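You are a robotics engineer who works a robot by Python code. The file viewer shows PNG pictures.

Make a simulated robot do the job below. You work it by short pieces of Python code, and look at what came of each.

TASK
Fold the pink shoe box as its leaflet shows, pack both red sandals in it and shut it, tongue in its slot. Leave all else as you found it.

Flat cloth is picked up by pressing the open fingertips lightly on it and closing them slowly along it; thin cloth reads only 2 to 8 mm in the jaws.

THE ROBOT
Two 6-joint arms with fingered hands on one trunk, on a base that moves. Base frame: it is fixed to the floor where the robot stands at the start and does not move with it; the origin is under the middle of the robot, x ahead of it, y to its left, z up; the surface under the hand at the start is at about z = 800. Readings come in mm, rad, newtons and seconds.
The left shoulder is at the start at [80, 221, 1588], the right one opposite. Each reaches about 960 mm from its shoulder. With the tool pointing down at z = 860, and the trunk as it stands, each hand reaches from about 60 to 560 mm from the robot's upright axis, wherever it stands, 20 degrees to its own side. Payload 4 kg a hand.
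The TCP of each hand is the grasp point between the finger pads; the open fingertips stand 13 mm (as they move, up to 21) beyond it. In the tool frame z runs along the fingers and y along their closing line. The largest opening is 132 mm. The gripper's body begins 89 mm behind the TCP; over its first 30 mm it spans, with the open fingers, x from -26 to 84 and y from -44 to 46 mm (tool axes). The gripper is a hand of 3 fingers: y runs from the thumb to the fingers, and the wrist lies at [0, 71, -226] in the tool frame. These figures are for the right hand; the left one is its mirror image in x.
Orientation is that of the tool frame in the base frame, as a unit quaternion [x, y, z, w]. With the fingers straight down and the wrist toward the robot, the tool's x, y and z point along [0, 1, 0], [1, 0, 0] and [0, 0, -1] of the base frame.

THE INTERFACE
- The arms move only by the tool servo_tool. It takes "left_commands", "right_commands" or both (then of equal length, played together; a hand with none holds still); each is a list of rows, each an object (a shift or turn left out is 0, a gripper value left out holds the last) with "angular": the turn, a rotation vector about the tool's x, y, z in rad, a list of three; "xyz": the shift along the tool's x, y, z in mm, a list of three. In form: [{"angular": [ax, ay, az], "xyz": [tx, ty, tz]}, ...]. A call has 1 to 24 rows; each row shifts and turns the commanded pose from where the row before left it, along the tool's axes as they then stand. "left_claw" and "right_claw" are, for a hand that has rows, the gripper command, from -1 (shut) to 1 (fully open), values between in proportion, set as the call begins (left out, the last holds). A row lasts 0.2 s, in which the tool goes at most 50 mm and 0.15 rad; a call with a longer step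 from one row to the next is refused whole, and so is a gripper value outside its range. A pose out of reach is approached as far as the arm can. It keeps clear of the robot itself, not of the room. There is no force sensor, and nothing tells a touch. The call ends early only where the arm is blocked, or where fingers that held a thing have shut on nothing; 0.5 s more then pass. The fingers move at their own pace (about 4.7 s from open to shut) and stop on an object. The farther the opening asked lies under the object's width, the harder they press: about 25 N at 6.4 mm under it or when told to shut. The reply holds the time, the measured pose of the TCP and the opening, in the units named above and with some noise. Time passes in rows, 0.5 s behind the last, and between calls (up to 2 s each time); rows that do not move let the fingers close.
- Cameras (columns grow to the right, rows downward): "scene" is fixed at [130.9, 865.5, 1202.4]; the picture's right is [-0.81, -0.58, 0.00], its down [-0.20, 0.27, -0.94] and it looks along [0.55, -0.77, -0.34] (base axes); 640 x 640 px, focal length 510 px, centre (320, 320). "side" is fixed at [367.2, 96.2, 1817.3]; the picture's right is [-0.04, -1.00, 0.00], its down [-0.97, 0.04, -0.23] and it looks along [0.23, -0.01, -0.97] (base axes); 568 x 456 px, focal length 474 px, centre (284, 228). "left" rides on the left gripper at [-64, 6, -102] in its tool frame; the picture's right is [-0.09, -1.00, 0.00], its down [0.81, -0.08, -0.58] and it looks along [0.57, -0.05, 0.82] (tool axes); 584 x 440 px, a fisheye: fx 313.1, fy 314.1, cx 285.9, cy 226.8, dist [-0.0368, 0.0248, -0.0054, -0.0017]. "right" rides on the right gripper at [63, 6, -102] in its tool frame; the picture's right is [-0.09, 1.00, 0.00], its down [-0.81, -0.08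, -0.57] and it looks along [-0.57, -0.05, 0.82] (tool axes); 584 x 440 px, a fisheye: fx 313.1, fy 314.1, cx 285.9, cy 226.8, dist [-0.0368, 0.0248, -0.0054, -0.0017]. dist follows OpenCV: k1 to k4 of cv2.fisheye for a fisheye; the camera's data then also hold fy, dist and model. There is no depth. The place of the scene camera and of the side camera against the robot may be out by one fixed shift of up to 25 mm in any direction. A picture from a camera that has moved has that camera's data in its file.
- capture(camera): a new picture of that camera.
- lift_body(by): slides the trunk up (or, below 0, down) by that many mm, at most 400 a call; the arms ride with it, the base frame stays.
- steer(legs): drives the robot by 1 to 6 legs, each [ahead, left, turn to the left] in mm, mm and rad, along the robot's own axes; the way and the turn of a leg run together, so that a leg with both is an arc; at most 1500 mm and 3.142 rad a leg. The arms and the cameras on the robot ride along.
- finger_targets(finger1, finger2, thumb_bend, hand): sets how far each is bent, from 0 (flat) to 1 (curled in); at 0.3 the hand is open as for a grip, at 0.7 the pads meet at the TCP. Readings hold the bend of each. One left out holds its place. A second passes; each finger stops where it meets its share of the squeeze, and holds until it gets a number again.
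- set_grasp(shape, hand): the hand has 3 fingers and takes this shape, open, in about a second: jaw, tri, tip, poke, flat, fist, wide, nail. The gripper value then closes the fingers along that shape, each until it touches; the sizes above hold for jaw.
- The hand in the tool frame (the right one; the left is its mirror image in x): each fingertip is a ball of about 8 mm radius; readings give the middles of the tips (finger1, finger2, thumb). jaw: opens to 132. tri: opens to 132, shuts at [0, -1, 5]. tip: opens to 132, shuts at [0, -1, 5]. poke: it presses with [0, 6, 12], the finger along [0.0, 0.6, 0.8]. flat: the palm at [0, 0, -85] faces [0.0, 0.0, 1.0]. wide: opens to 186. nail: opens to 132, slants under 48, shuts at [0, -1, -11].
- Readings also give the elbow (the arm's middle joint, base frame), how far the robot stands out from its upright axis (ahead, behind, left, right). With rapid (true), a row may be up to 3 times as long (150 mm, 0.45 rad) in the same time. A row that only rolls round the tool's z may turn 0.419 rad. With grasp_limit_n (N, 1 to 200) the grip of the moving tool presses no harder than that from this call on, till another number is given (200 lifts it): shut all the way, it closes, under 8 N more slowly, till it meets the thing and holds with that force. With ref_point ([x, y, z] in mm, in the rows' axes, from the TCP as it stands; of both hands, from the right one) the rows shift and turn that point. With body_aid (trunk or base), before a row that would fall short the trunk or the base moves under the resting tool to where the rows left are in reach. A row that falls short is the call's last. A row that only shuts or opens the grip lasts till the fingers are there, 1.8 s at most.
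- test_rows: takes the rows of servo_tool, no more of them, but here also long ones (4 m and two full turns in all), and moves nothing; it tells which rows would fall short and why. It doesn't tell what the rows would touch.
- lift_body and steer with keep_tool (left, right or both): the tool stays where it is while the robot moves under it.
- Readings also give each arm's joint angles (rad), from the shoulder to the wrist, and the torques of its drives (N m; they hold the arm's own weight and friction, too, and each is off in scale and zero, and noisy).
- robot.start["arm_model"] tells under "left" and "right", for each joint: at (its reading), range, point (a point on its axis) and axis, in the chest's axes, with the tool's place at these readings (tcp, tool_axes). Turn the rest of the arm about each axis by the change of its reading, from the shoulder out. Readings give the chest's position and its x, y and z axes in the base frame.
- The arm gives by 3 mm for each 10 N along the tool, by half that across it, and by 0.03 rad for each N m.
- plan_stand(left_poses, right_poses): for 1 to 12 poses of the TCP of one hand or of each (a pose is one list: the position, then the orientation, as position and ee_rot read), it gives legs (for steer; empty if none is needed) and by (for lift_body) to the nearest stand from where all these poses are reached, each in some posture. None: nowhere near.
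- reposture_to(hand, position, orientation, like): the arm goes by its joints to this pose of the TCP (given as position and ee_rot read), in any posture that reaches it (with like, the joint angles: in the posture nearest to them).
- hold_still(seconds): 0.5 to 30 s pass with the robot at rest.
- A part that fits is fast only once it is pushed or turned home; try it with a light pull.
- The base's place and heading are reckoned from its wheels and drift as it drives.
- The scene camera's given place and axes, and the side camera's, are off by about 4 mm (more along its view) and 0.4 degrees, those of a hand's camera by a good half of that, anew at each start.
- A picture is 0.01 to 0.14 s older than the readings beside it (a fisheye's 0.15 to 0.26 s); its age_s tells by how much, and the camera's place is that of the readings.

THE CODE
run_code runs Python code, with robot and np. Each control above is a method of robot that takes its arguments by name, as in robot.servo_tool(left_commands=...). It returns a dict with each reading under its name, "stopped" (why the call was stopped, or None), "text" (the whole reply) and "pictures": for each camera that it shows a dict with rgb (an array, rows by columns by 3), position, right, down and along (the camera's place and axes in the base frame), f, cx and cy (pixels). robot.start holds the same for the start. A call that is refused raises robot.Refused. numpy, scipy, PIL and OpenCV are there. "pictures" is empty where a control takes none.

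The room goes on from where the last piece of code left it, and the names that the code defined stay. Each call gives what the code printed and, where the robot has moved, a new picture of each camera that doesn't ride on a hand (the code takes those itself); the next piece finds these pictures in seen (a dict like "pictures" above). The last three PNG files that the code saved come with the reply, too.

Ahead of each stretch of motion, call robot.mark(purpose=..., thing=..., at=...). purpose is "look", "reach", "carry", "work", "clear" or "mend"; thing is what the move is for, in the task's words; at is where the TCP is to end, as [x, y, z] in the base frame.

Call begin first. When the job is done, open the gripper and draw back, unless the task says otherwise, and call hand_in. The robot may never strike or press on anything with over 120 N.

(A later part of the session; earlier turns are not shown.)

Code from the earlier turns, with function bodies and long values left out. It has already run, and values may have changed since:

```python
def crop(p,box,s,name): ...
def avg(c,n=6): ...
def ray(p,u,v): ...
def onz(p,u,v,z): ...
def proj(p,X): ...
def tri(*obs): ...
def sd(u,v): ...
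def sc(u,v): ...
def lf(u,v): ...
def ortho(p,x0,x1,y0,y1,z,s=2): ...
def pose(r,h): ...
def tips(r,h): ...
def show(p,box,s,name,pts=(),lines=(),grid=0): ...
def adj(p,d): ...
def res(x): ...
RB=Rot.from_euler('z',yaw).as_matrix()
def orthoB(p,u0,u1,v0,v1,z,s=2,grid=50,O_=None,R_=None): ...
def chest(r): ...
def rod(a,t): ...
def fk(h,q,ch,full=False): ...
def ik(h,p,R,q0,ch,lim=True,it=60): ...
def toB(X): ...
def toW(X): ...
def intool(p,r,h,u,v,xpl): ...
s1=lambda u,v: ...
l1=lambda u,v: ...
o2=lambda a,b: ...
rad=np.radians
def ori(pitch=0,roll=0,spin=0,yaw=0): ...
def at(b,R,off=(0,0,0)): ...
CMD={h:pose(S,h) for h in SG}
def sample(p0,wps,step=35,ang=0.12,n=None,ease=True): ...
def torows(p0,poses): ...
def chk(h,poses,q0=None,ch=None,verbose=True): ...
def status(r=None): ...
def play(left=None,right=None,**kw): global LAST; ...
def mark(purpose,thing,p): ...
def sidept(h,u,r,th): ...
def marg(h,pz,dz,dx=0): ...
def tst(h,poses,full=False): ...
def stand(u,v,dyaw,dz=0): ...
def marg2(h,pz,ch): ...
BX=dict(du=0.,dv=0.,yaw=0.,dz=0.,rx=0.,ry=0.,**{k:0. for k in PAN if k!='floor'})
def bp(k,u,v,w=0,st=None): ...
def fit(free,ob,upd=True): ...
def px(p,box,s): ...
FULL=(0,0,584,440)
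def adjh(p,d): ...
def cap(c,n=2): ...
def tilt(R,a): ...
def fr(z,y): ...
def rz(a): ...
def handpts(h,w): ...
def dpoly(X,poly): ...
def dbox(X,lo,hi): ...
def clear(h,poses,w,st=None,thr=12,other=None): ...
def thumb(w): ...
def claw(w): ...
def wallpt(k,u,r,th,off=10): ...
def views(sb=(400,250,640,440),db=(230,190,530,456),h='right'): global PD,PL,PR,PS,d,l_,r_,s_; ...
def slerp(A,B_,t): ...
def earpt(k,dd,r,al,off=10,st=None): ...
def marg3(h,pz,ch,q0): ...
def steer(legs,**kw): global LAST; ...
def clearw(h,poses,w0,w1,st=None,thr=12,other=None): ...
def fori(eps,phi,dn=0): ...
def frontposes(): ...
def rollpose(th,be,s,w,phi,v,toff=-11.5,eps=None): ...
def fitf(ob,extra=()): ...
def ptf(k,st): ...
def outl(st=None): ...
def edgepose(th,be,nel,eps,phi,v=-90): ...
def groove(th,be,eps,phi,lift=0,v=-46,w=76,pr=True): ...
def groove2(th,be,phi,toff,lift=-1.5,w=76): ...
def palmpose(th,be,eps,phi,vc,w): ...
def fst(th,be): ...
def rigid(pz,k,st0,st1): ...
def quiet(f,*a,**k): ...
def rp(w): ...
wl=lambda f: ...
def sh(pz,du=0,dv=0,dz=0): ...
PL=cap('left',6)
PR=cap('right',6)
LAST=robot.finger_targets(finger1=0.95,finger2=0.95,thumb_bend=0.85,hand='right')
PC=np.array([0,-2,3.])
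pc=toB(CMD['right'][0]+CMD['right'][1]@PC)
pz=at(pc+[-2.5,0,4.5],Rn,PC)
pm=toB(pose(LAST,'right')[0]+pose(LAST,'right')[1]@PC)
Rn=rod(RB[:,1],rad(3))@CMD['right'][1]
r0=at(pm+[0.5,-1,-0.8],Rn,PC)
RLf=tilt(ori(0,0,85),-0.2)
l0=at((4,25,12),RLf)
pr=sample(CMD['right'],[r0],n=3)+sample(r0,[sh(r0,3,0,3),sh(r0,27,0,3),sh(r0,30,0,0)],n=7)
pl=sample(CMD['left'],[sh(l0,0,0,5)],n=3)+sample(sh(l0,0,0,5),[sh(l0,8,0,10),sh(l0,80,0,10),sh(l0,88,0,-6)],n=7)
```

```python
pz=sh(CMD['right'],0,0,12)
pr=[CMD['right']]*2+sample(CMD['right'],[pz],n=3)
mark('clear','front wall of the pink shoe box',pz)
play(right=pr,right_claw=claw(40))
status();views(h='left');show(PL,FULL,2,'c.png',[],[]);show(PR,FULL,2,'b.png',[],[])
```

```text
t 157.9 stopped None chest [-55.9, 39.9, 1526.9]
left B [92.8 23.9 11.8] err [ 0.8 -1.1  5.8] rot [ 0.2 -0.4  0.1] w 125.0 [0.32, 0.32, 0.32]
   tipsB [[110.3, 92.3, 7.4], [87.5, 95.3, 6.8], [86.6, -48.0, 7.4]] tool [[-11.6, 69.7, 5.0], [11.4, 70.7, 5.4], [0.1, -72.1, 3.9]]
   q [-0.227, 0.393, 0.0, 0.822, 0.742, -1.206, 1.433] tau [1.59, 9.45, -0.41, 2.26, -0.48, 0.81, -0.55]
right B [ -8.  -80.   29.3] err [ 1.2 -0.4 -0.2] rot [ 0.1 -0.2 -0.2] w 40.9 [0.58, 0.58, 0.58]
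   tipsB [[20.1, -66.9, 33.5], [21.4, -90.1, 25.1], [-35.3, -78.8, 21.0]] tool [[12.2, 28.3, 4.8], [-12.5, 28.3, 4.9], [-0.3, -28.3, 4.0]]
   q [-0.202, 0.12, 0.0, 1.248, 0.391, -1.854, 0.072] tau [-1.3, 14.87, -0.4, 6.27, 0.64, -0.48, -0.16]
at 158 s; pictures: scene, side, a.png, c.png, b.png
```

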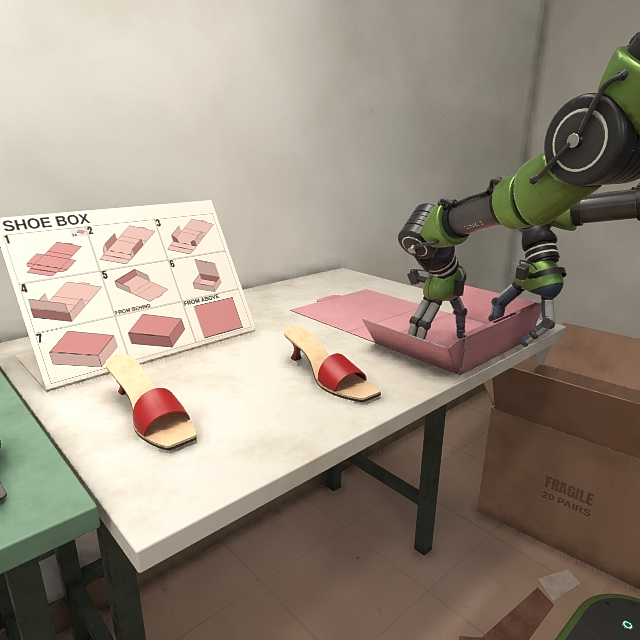

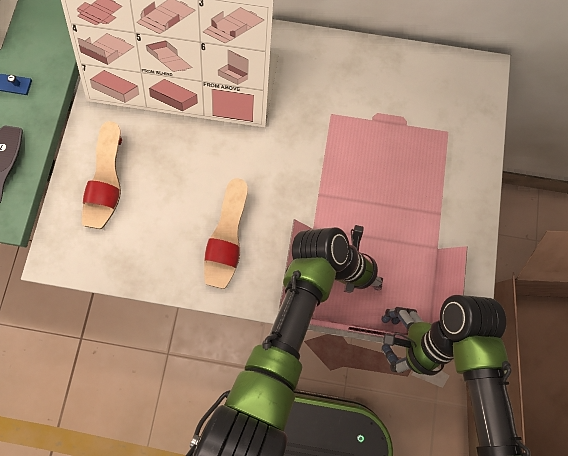

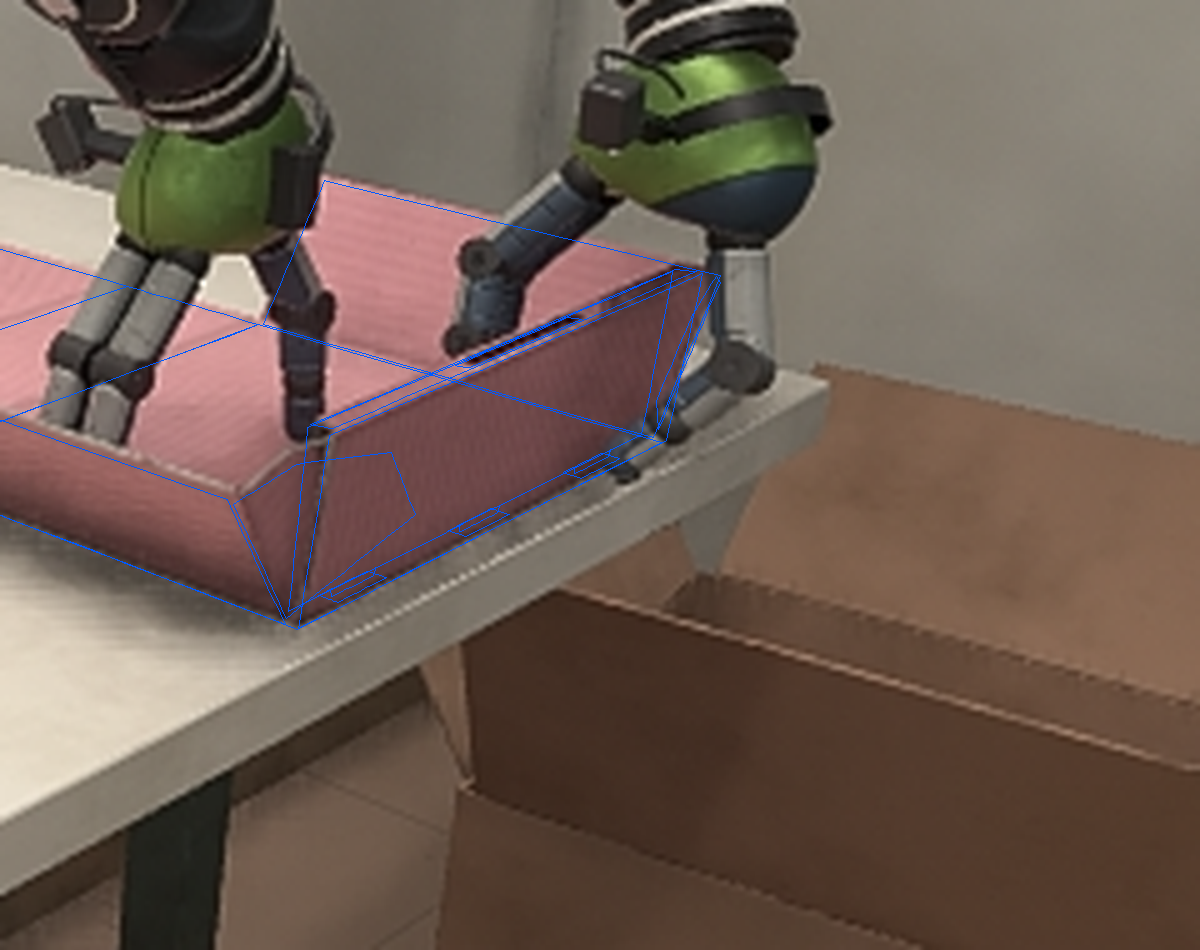

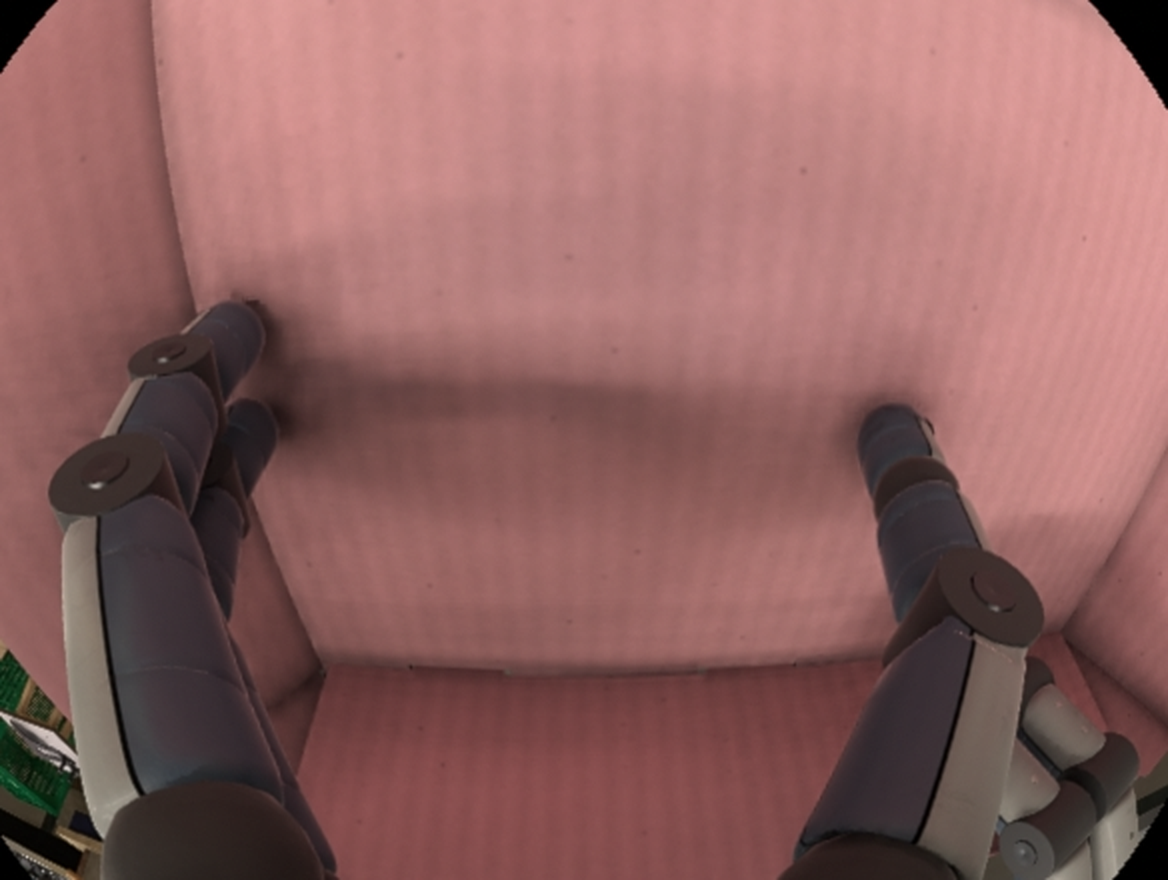

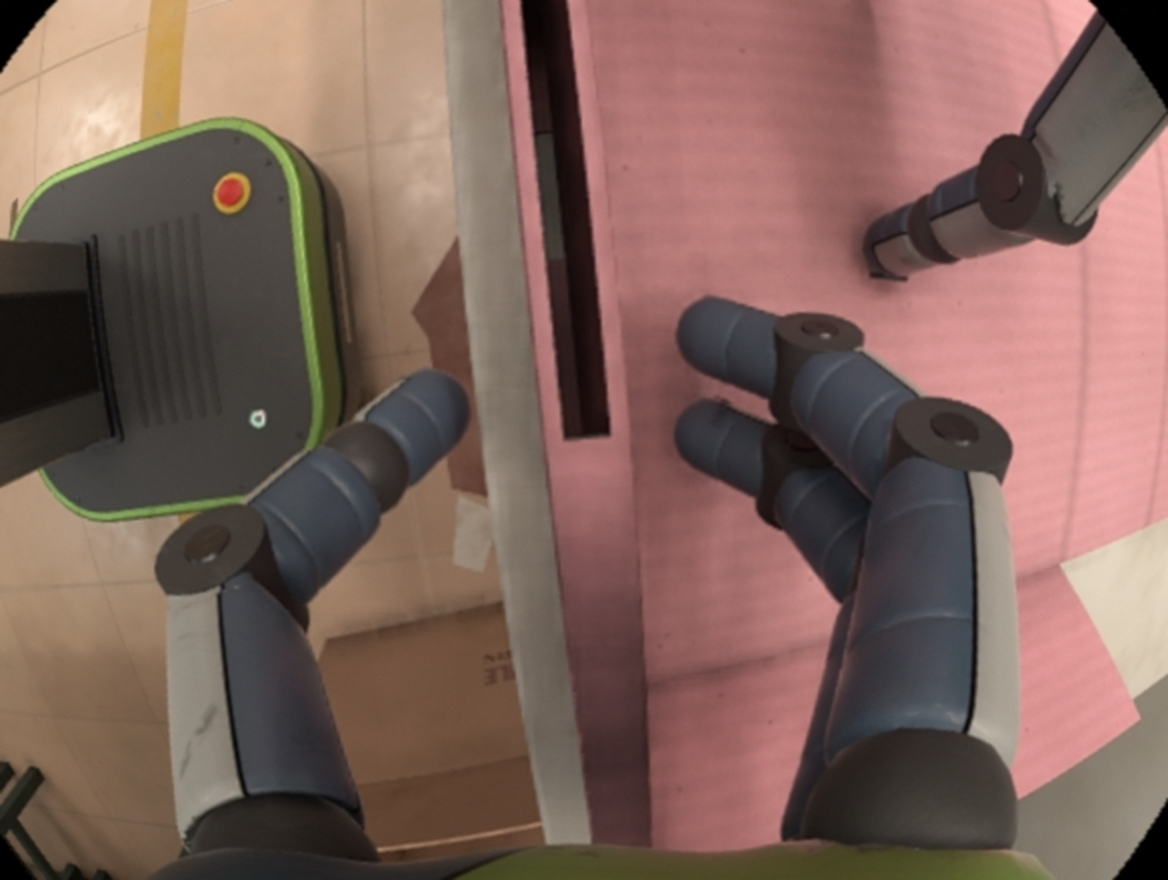

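```python
BX.update(eR=88,eL=88)
W=56;FP=(0,W/2+8,5)
def sideR(th,off=9.5,r=60,roll=14): return at(wallpt('sR',95,r,th,off),ori(0,roll,-90),FP)
s0=sideR(57.5,17)
wps=[sh(CMD['right'],0,-6,66),at(toB(s0[0])+[-30,8,62],ori(0,14,-68)),sh(s0,0,-14,34),s0]
p1=sample(CMD['right'],wps,step=[26,35,25,16],ang=.14)
p2=sample(s0,[sideR(t) for t in(58,66,74,82,91)],step=7)
t_=tst('right',p1+p2);print(len(p1),len(p2),t_)
clear('right',p1,W,thr=14,other=([CMD['left']],124));clear('right',[p2[-1]],W,dict(BX,sR=91),thr=14,other=([CMD['left']],124))
```

```text
18 8 right hand would fall short: row 2, 3, 4 (row 2: joint 5 at its end (1 is at the shoulder); short by 18.0 mm and 0.087 rad; another posture of the arm reaches the last pose; with body_aid the robot looks for a place from which the rows are in reach)
right {'sR': (8.4, 17, 'f12'), 'other': (49.4, 0, 'f12')}
right {'sR': (0.8, 0, 'f12'), 'other': (56.6, 0, 'th2')}
at 158 s; pictures: scene, side
```

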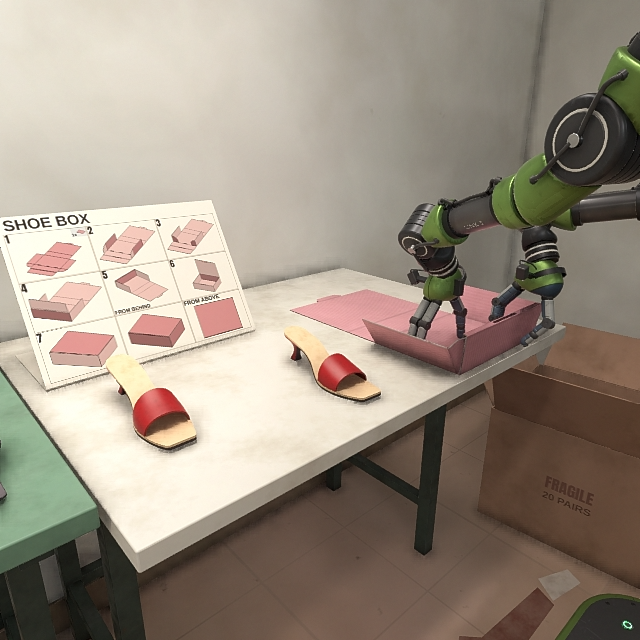

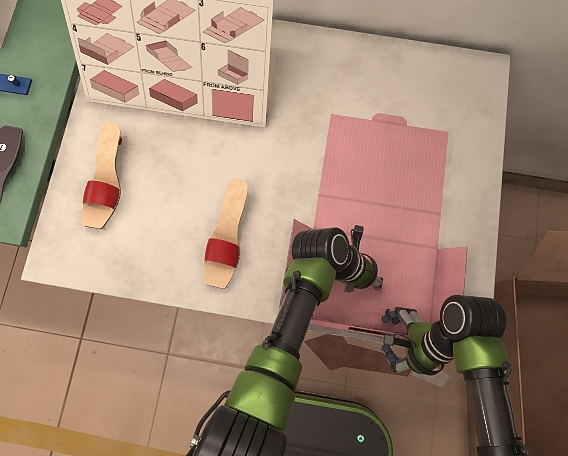

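```python
wps=[at((-6,-88,102),rz(-14)@fori(20,20)),at(toB(s0[0])+[-30,8,62],ori(10,14,-70)),(sh(s0,0,-14,34)[0],ori(3,14,-86)),s0]
p1=sample(CMD['right'],wps,step=[26,35,25,16],ang=.14)
t_=tst('right',p1+p2);print(len(p1),len(p2),t_)
clear('right',p1,W,thr=14,other=([CMD['left']],124))
assert 'every row' in t_
mark('reach','right side wall of the pink shoe box',p1[-1])
play(right=p1,right_claw=claw(W))
mark('work','right side wall of the pink shoe box',p2[-1])
play(right=p2);BX.update(sR=90)
status();views(h='left',db=(230,150,530,416));show(PL,FULL,2,'c.png',[],[])
```

```text
17 8 every row is in reach
right {'sR': (8.4, 16, 'f12'), 'other': (49.4, 0, 'f12')}
t 164.2 stopped None chest [-56.0, 40.2, 1527.9]
left B [93.9 24.  12.2] err [ 1.9 -1.   6.2] rot [ 0.3 -0.4  0. ] w 125.0 [0.33, 0.32, 0.32]
   tipsB [[112.7, 93.2, 6.7], [88.1, 95.1, 7.2], [87.8, -46.7, 7.6]] tool [[-12.6, 70.5, 6.2], [12.0, 70.3, 5.6], [0.0, -71.0, 4.0]]
   q [-0.227, 0.391, 0.0, 0.827, 0.74, -1.21, 1.435] tau [1.34, 9.48, 0.25, 1.96, -0.24, 0.78, -0.46]
right B [  87.2 -146.8   73.6] err [-0.8 -3.   0.2] rot [ 0.1 -0.1  0.1] w 55.3 [0.53, 0.53, 0.53]
   tipsB [[99.7, -180.6, 60.0], [75.5, -180.0, 58.9], [87.5, -110.2, 78.8]] tool [[12.4, 36.1, 5.0], [-11.8, 35.7, 6.2], [0.4, -36.8, 3.9]]
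   q [0.061, 0.255, 0.0, 1.147, 0.941, -1.517, 1.396] tau [-2.39, 18.47, -0.46, 7.69, 2.42, -0.56, -0.04]
at 164 s; pictures: scene, side, a.png, b.png, c.png
```

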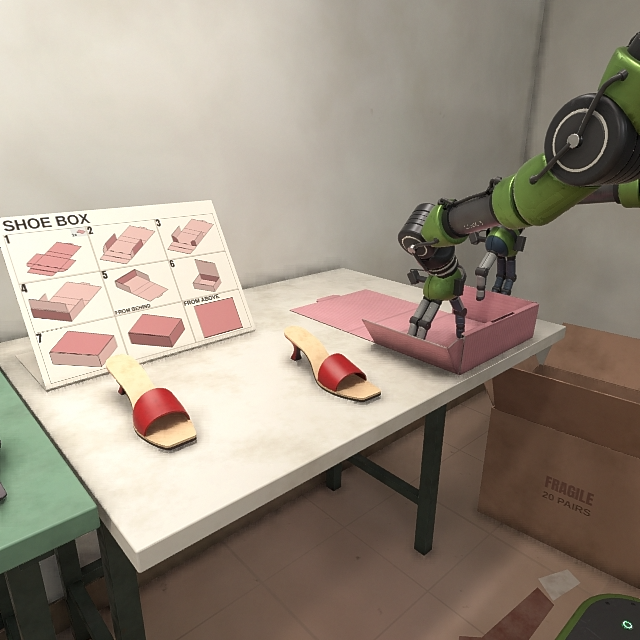

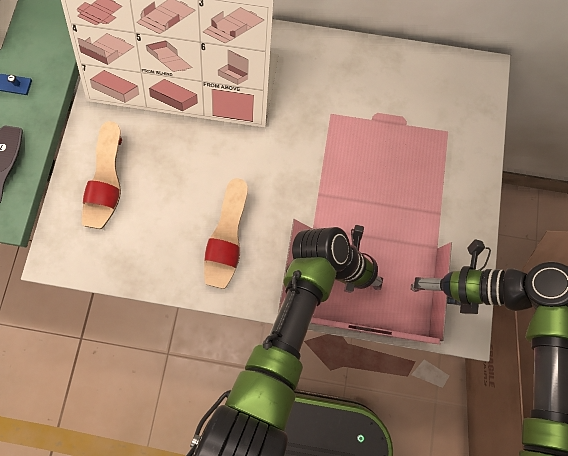

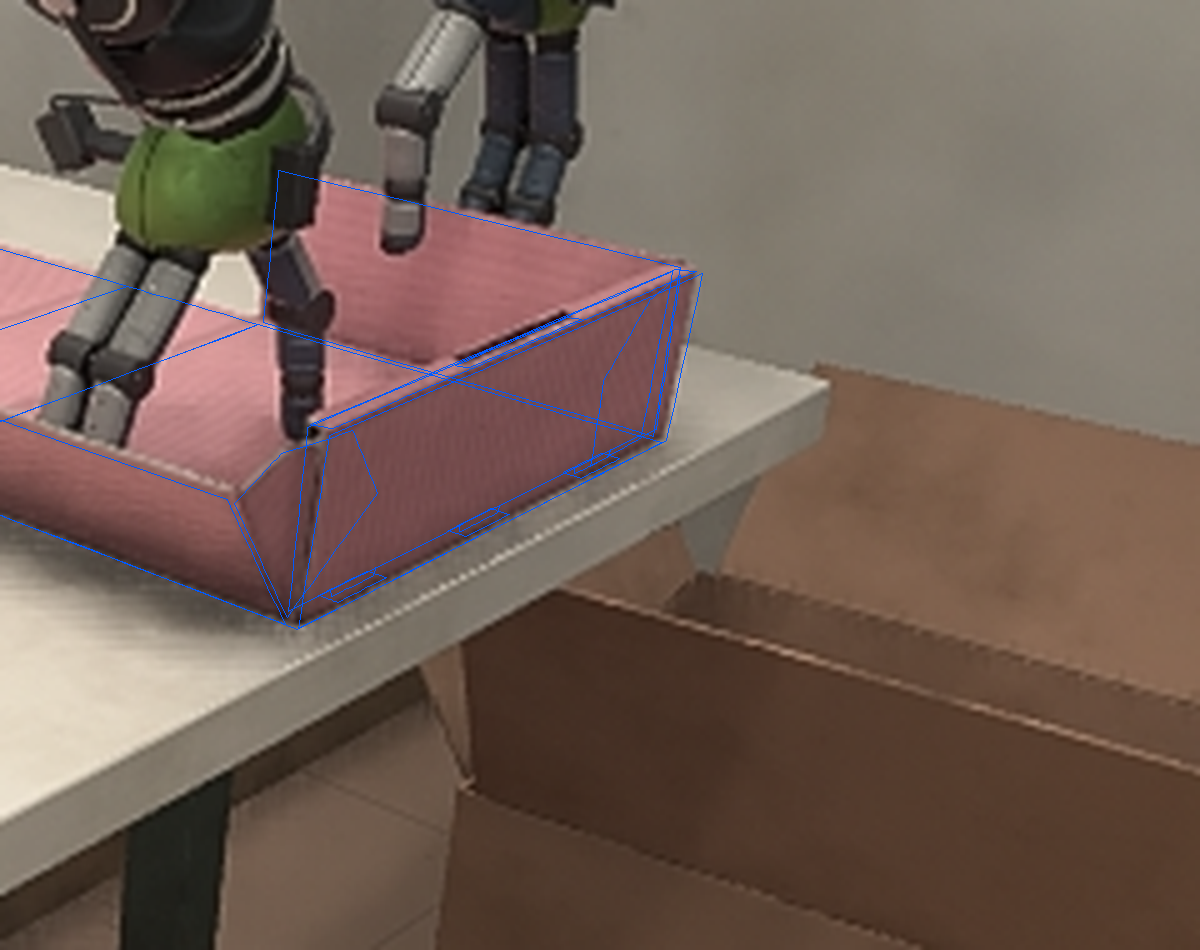

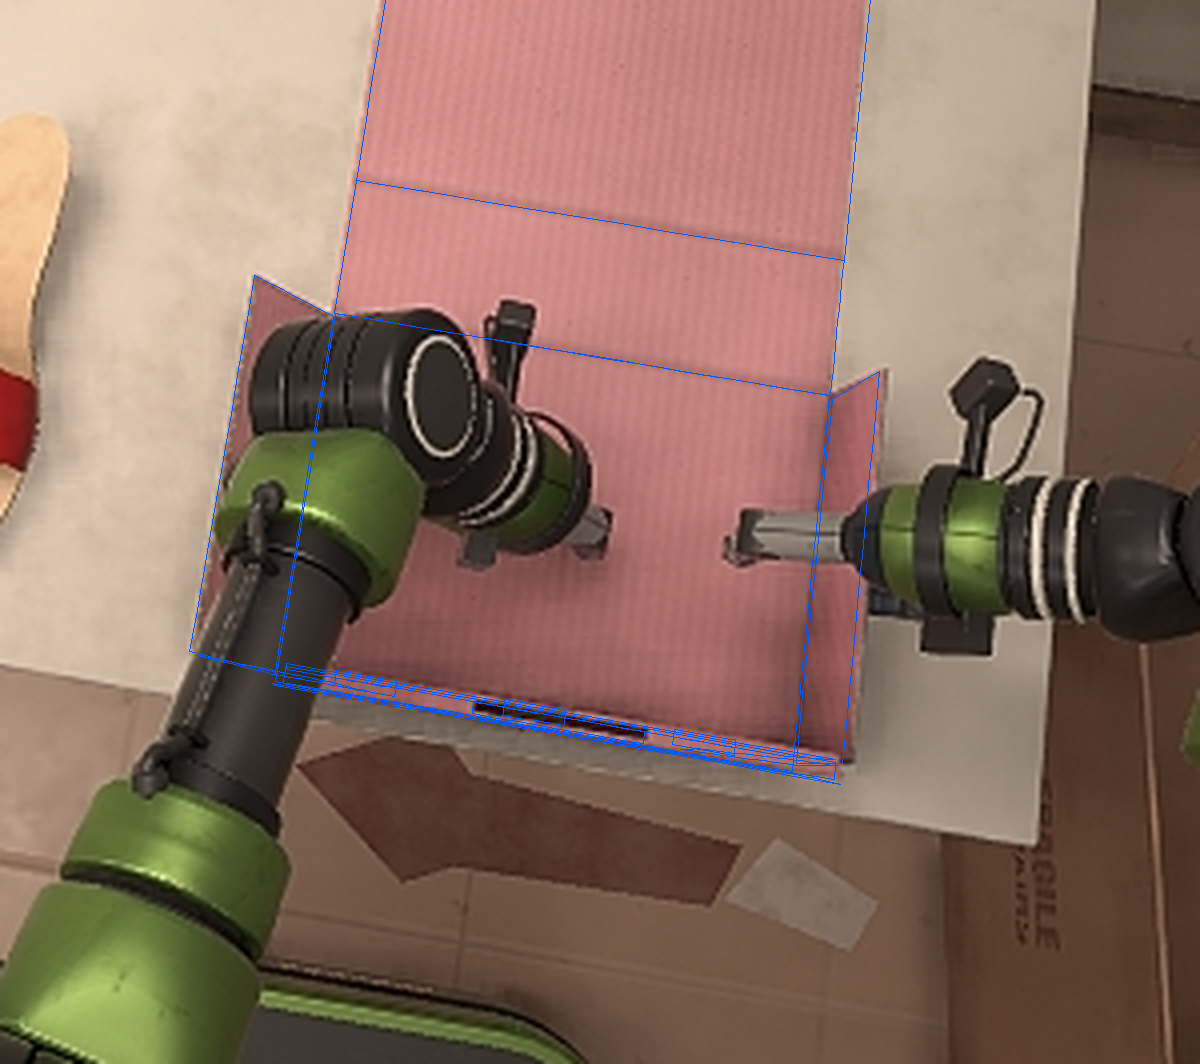

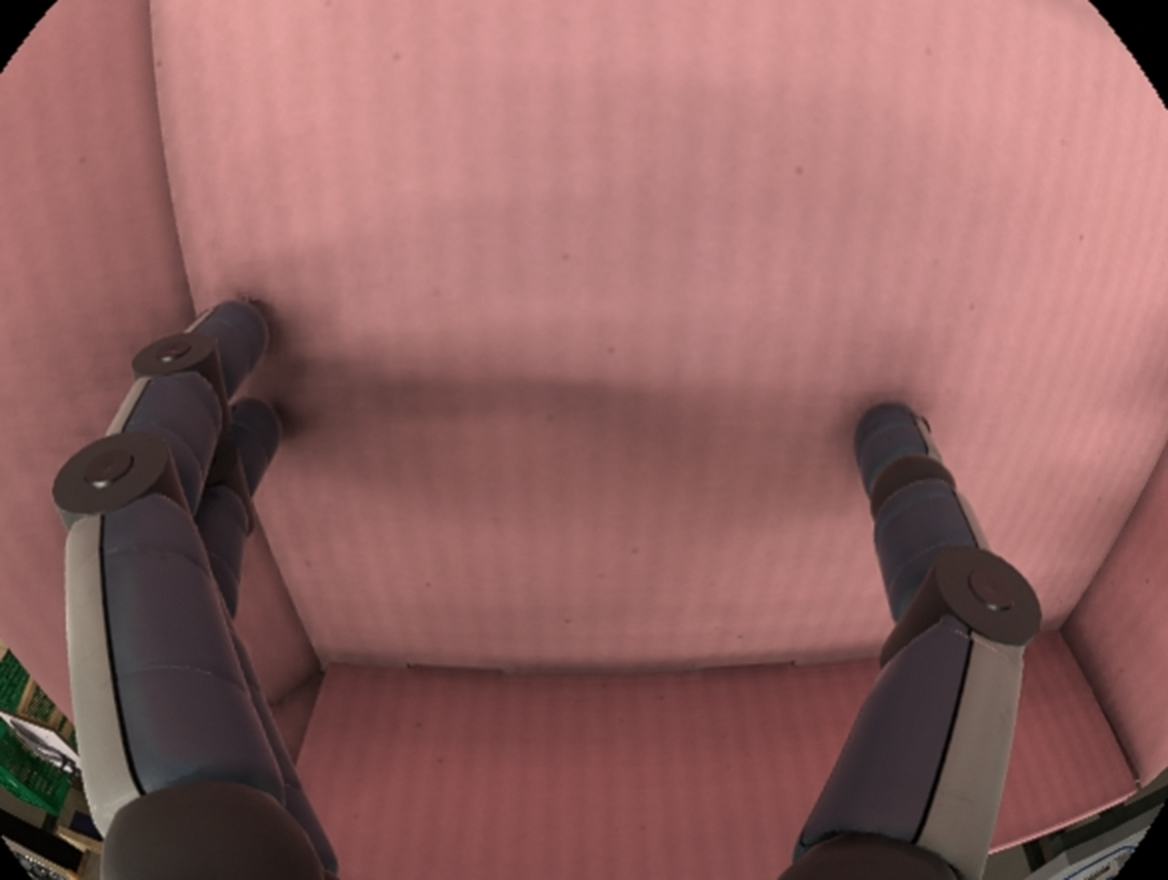

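```python
c=CMD['right']
pr=[sh(c,0,1.5),sh(c,0,3),sh(c,0,3.5),sh(c,0,3.5),sh(c,0,0),sh(c,0,-4),sh(c,0,-5)]
pl=[CMD['left']]*6+[sh(CMD['left'],0,0,10),sh(CMD['left'],0,3,28)]
mark('work','right side wall of the pink shoe box',pr[-1])
play(left=pl,right=pr)
status();views(h='right',db=(230,150,530,416))
```

```text
t 166.4 stopped None chest [-55.0, 39.8, 1527.2]
left B [92.2 28.1 35.3] err [0.2 0.1 1.3] rot [-0.1 -0.4  0.1] w 123.3 [0.33, 0.33, 0.33]
   tipsB [[110.8, 97.3, 29.4], [86.2, 98.3, 30.5], [86.2, -42.6, 31.1]] tool [[-12.6, 70.5, 6.2], [12.0, 69.4, 4.9], [0.0, -71.0, 4.0]]
   q [-0.218, 0.339, 0.0, 0.983, 0.721, -1.292, 1.497] tau [0.13, 14.25, -0.37, 5.37, 0.53, 0.08, -0.12]
right B [  87.5 -148.3   74.5] err [-0.5  0.5  1.1] rot [ 0.1 -0.1  0.1] w 55.3 [0.53, 0.53, 0.53]
   tipsB [[99.5, -181.3, 61.6], [75.8, -182.4, 61.0], [87.8, -111.6, 79.7]] tool [[11.9, 35.2, 4.5], [-11.8, 36.4, 4.8], [0.4, -36.8, 3.9]]
   q [0.07, 0.255, 0.0, 1.15, 0.941, -1.525, 1.393] tau [-1.01, 18.74, -0.46, 6.47, 0.99, -0.34, -0.15]
at 166 s; pictures: scene, side, a.png, b.png, c.png
```

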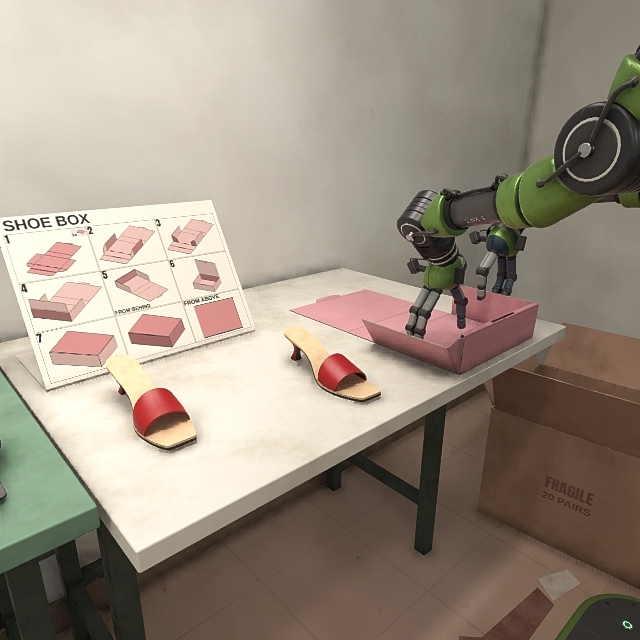

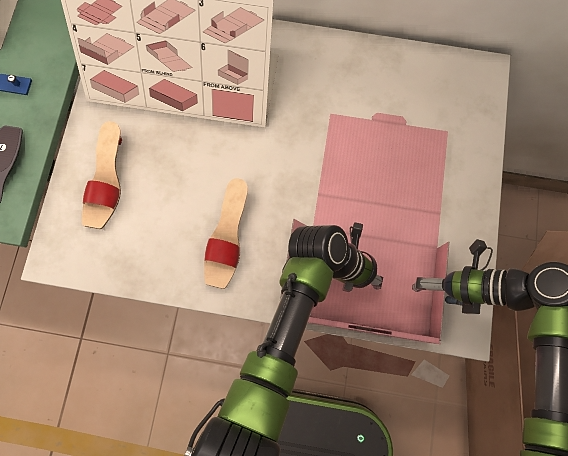

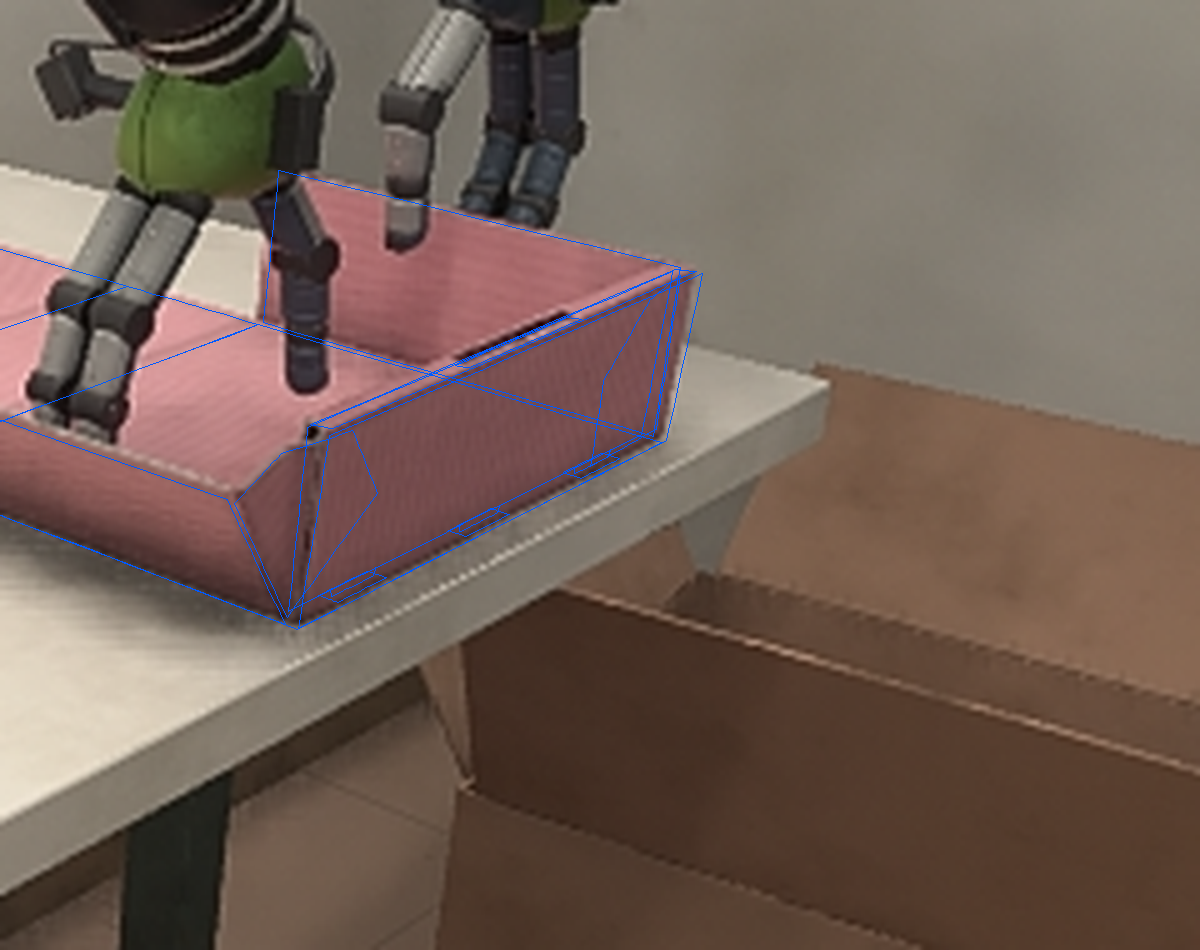

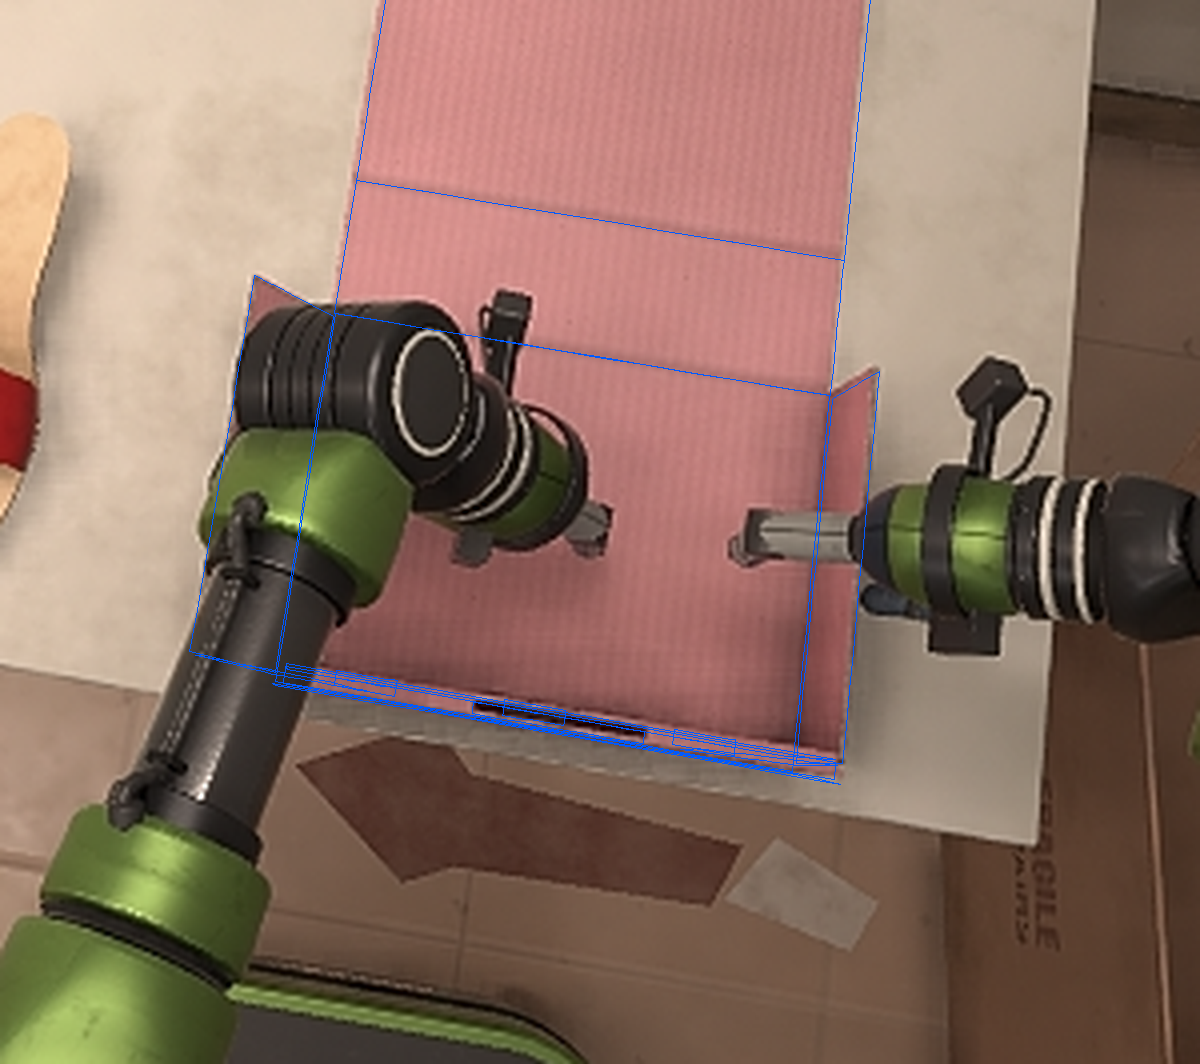

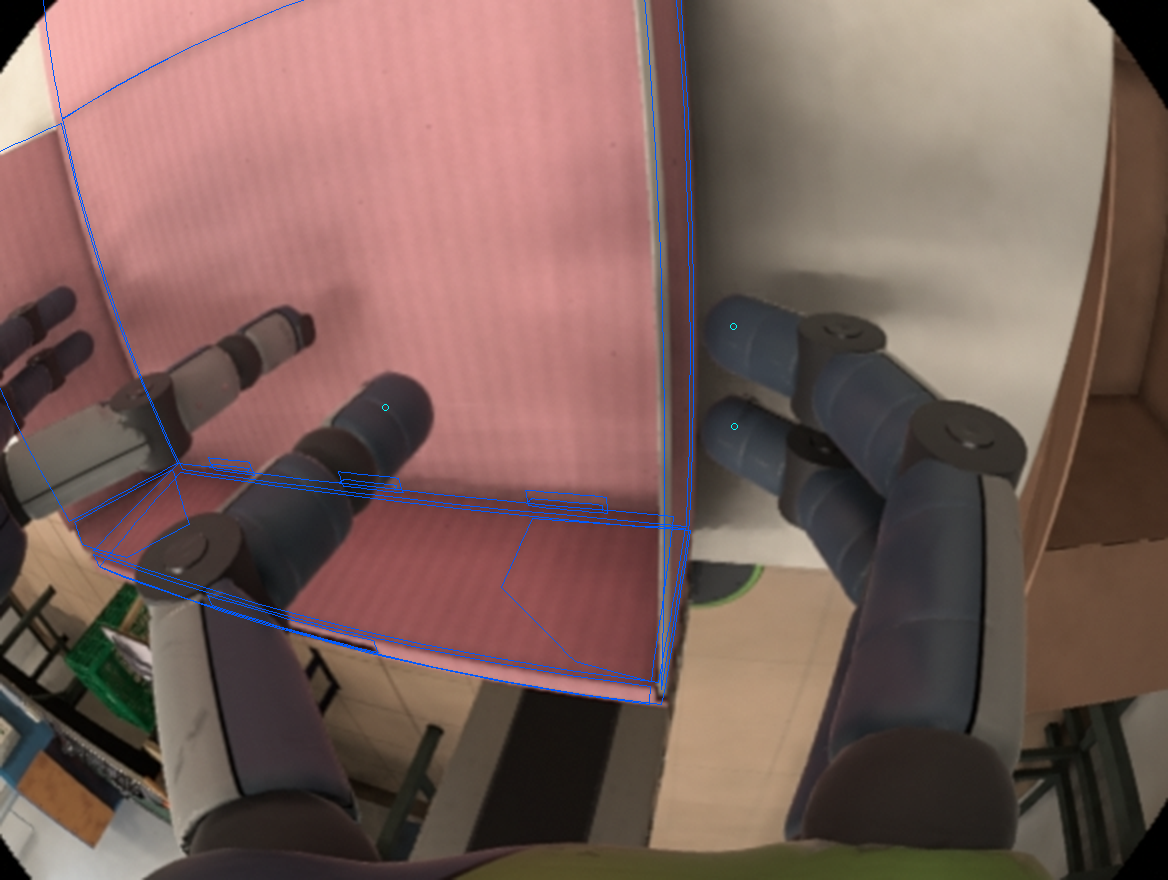

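```python
BX.update(f=89,t=98,i=80)
PP=(0,-0.5,5)
def sideL(th,roll,r=56,dz=0): return at(wallpt('sL',98,r,th,0)+[0,0,dz],ori(0,-roll,90),PP)
g=sideL(54,28)
back=lambda pz,dd:(pz[0]-pz[1][:,2]*dd,pz[1])
wps=[at((92,62,98),ori(0,-5,87)),at((91,140,116),ori(0,-18,90)),back(g,48),g]
p1=sample(CMD['left'],wps,step=[24,26,18,12],ang=.12)
p2=sample(g,[sideL(t,r,dz=-1.5) for t,r in((63,21),(72,14),(81,7),(90,1),(96,0))],step=7,ang=.08)
t_=tst('left',p1+p2);print(len(p1),len(p2),t_)
for i,pz in enumerate(p1):
    if i%2 or i>9:clear('left',[pz],max(124-5.6*(i+1),0),thr=12)
```

```text
13 8 every row is in reach
left {}
left {}
left {}
left {}
left {}
left {}
left {}
left {}
at 166 s; pictures: scene, side
```

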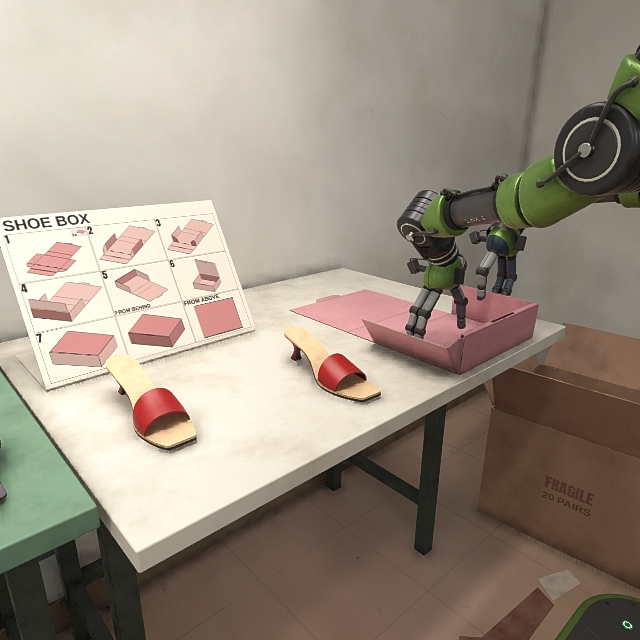

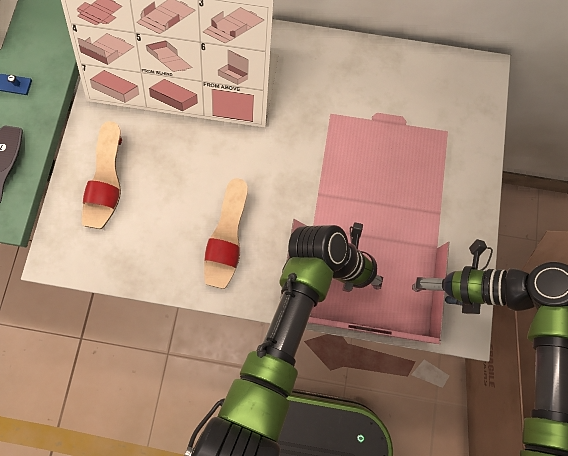

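```python
p1=sample(CMD['left'],wps,step=[24,26,18,12],ang=.12,n=17)
mark('reach','left side wall of the pink shoe box',p1[-1])
play(left=p1+[g]*2,left_claw=-1,grasp_limit_n=18);print(LAST['time'],LAST['left_grip_width'],LAST['left_fingertips'])
assert LAST['left_grip_width']<12
mark('work','left side wall of the pink shoe box',p2[-1])
pr=sample(CMD['right'],[sh(CMD['right'],0,4.5,0)],n=3)
play(left=p2+[p2[-1]],right=pr);BX.update(sL=90)
status();views(h='left',db=(230,150,530,416))
```

```text
171.6 0.0 [[-11.7, 6.7, 3.7], [12.5, 5.9, 4.9], [0.4, -6.6, 3.0]]
t 173.7 stopped None chest [-53.4, 40.6, 1527.6]
left B [91.3 99.  60.4] err [ 0.3 -0.1  1.4] rot [ 0.3 -0.3 -0. ] w 0.0 [0.71, 0.71, 0.72]
   tipsB [[103.0, 105.7, 56.8], [79.8, 105.7, 55.7], [90.9, 92.4, 57.4]] tool [[-11.7, 6.7, 3.7], [11.5, 6.7, 4.7], [0.4, -6.6, 3.0]]
   q [-0.073, 0.255, 0.0, 1.182, 0.702, -1.419, 1.532] tau [-1.68, 12.75, 0.02, 5.83, 1.68, 0.04, -0.15]
right B [  87.  -143.5   74.7] err [-1.   0.8  1.3] rot [-0.2 -0.1  0.1] w 56.4 [0.52, 0.52, 0.53]
   tipsB [[99.0, -177.8, 60.1], [75.4, -177.7, 59.9], [87.3, -106.8, 79.7]] tool [[11.9, 36.8, 6.0], [-11.7, 36.7, 6.2], [0.4, -36.8, 3.9]]
   q [0.061, 0.255, 0.0, 1.152, 0.939, -1.518, 1.4] tau [-2.46, 17.3, -0.56, 6.94, 2.27, -0.46, -0.09]
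at 174 s; pictures: scene, side, a.png, b.png, c.png
```

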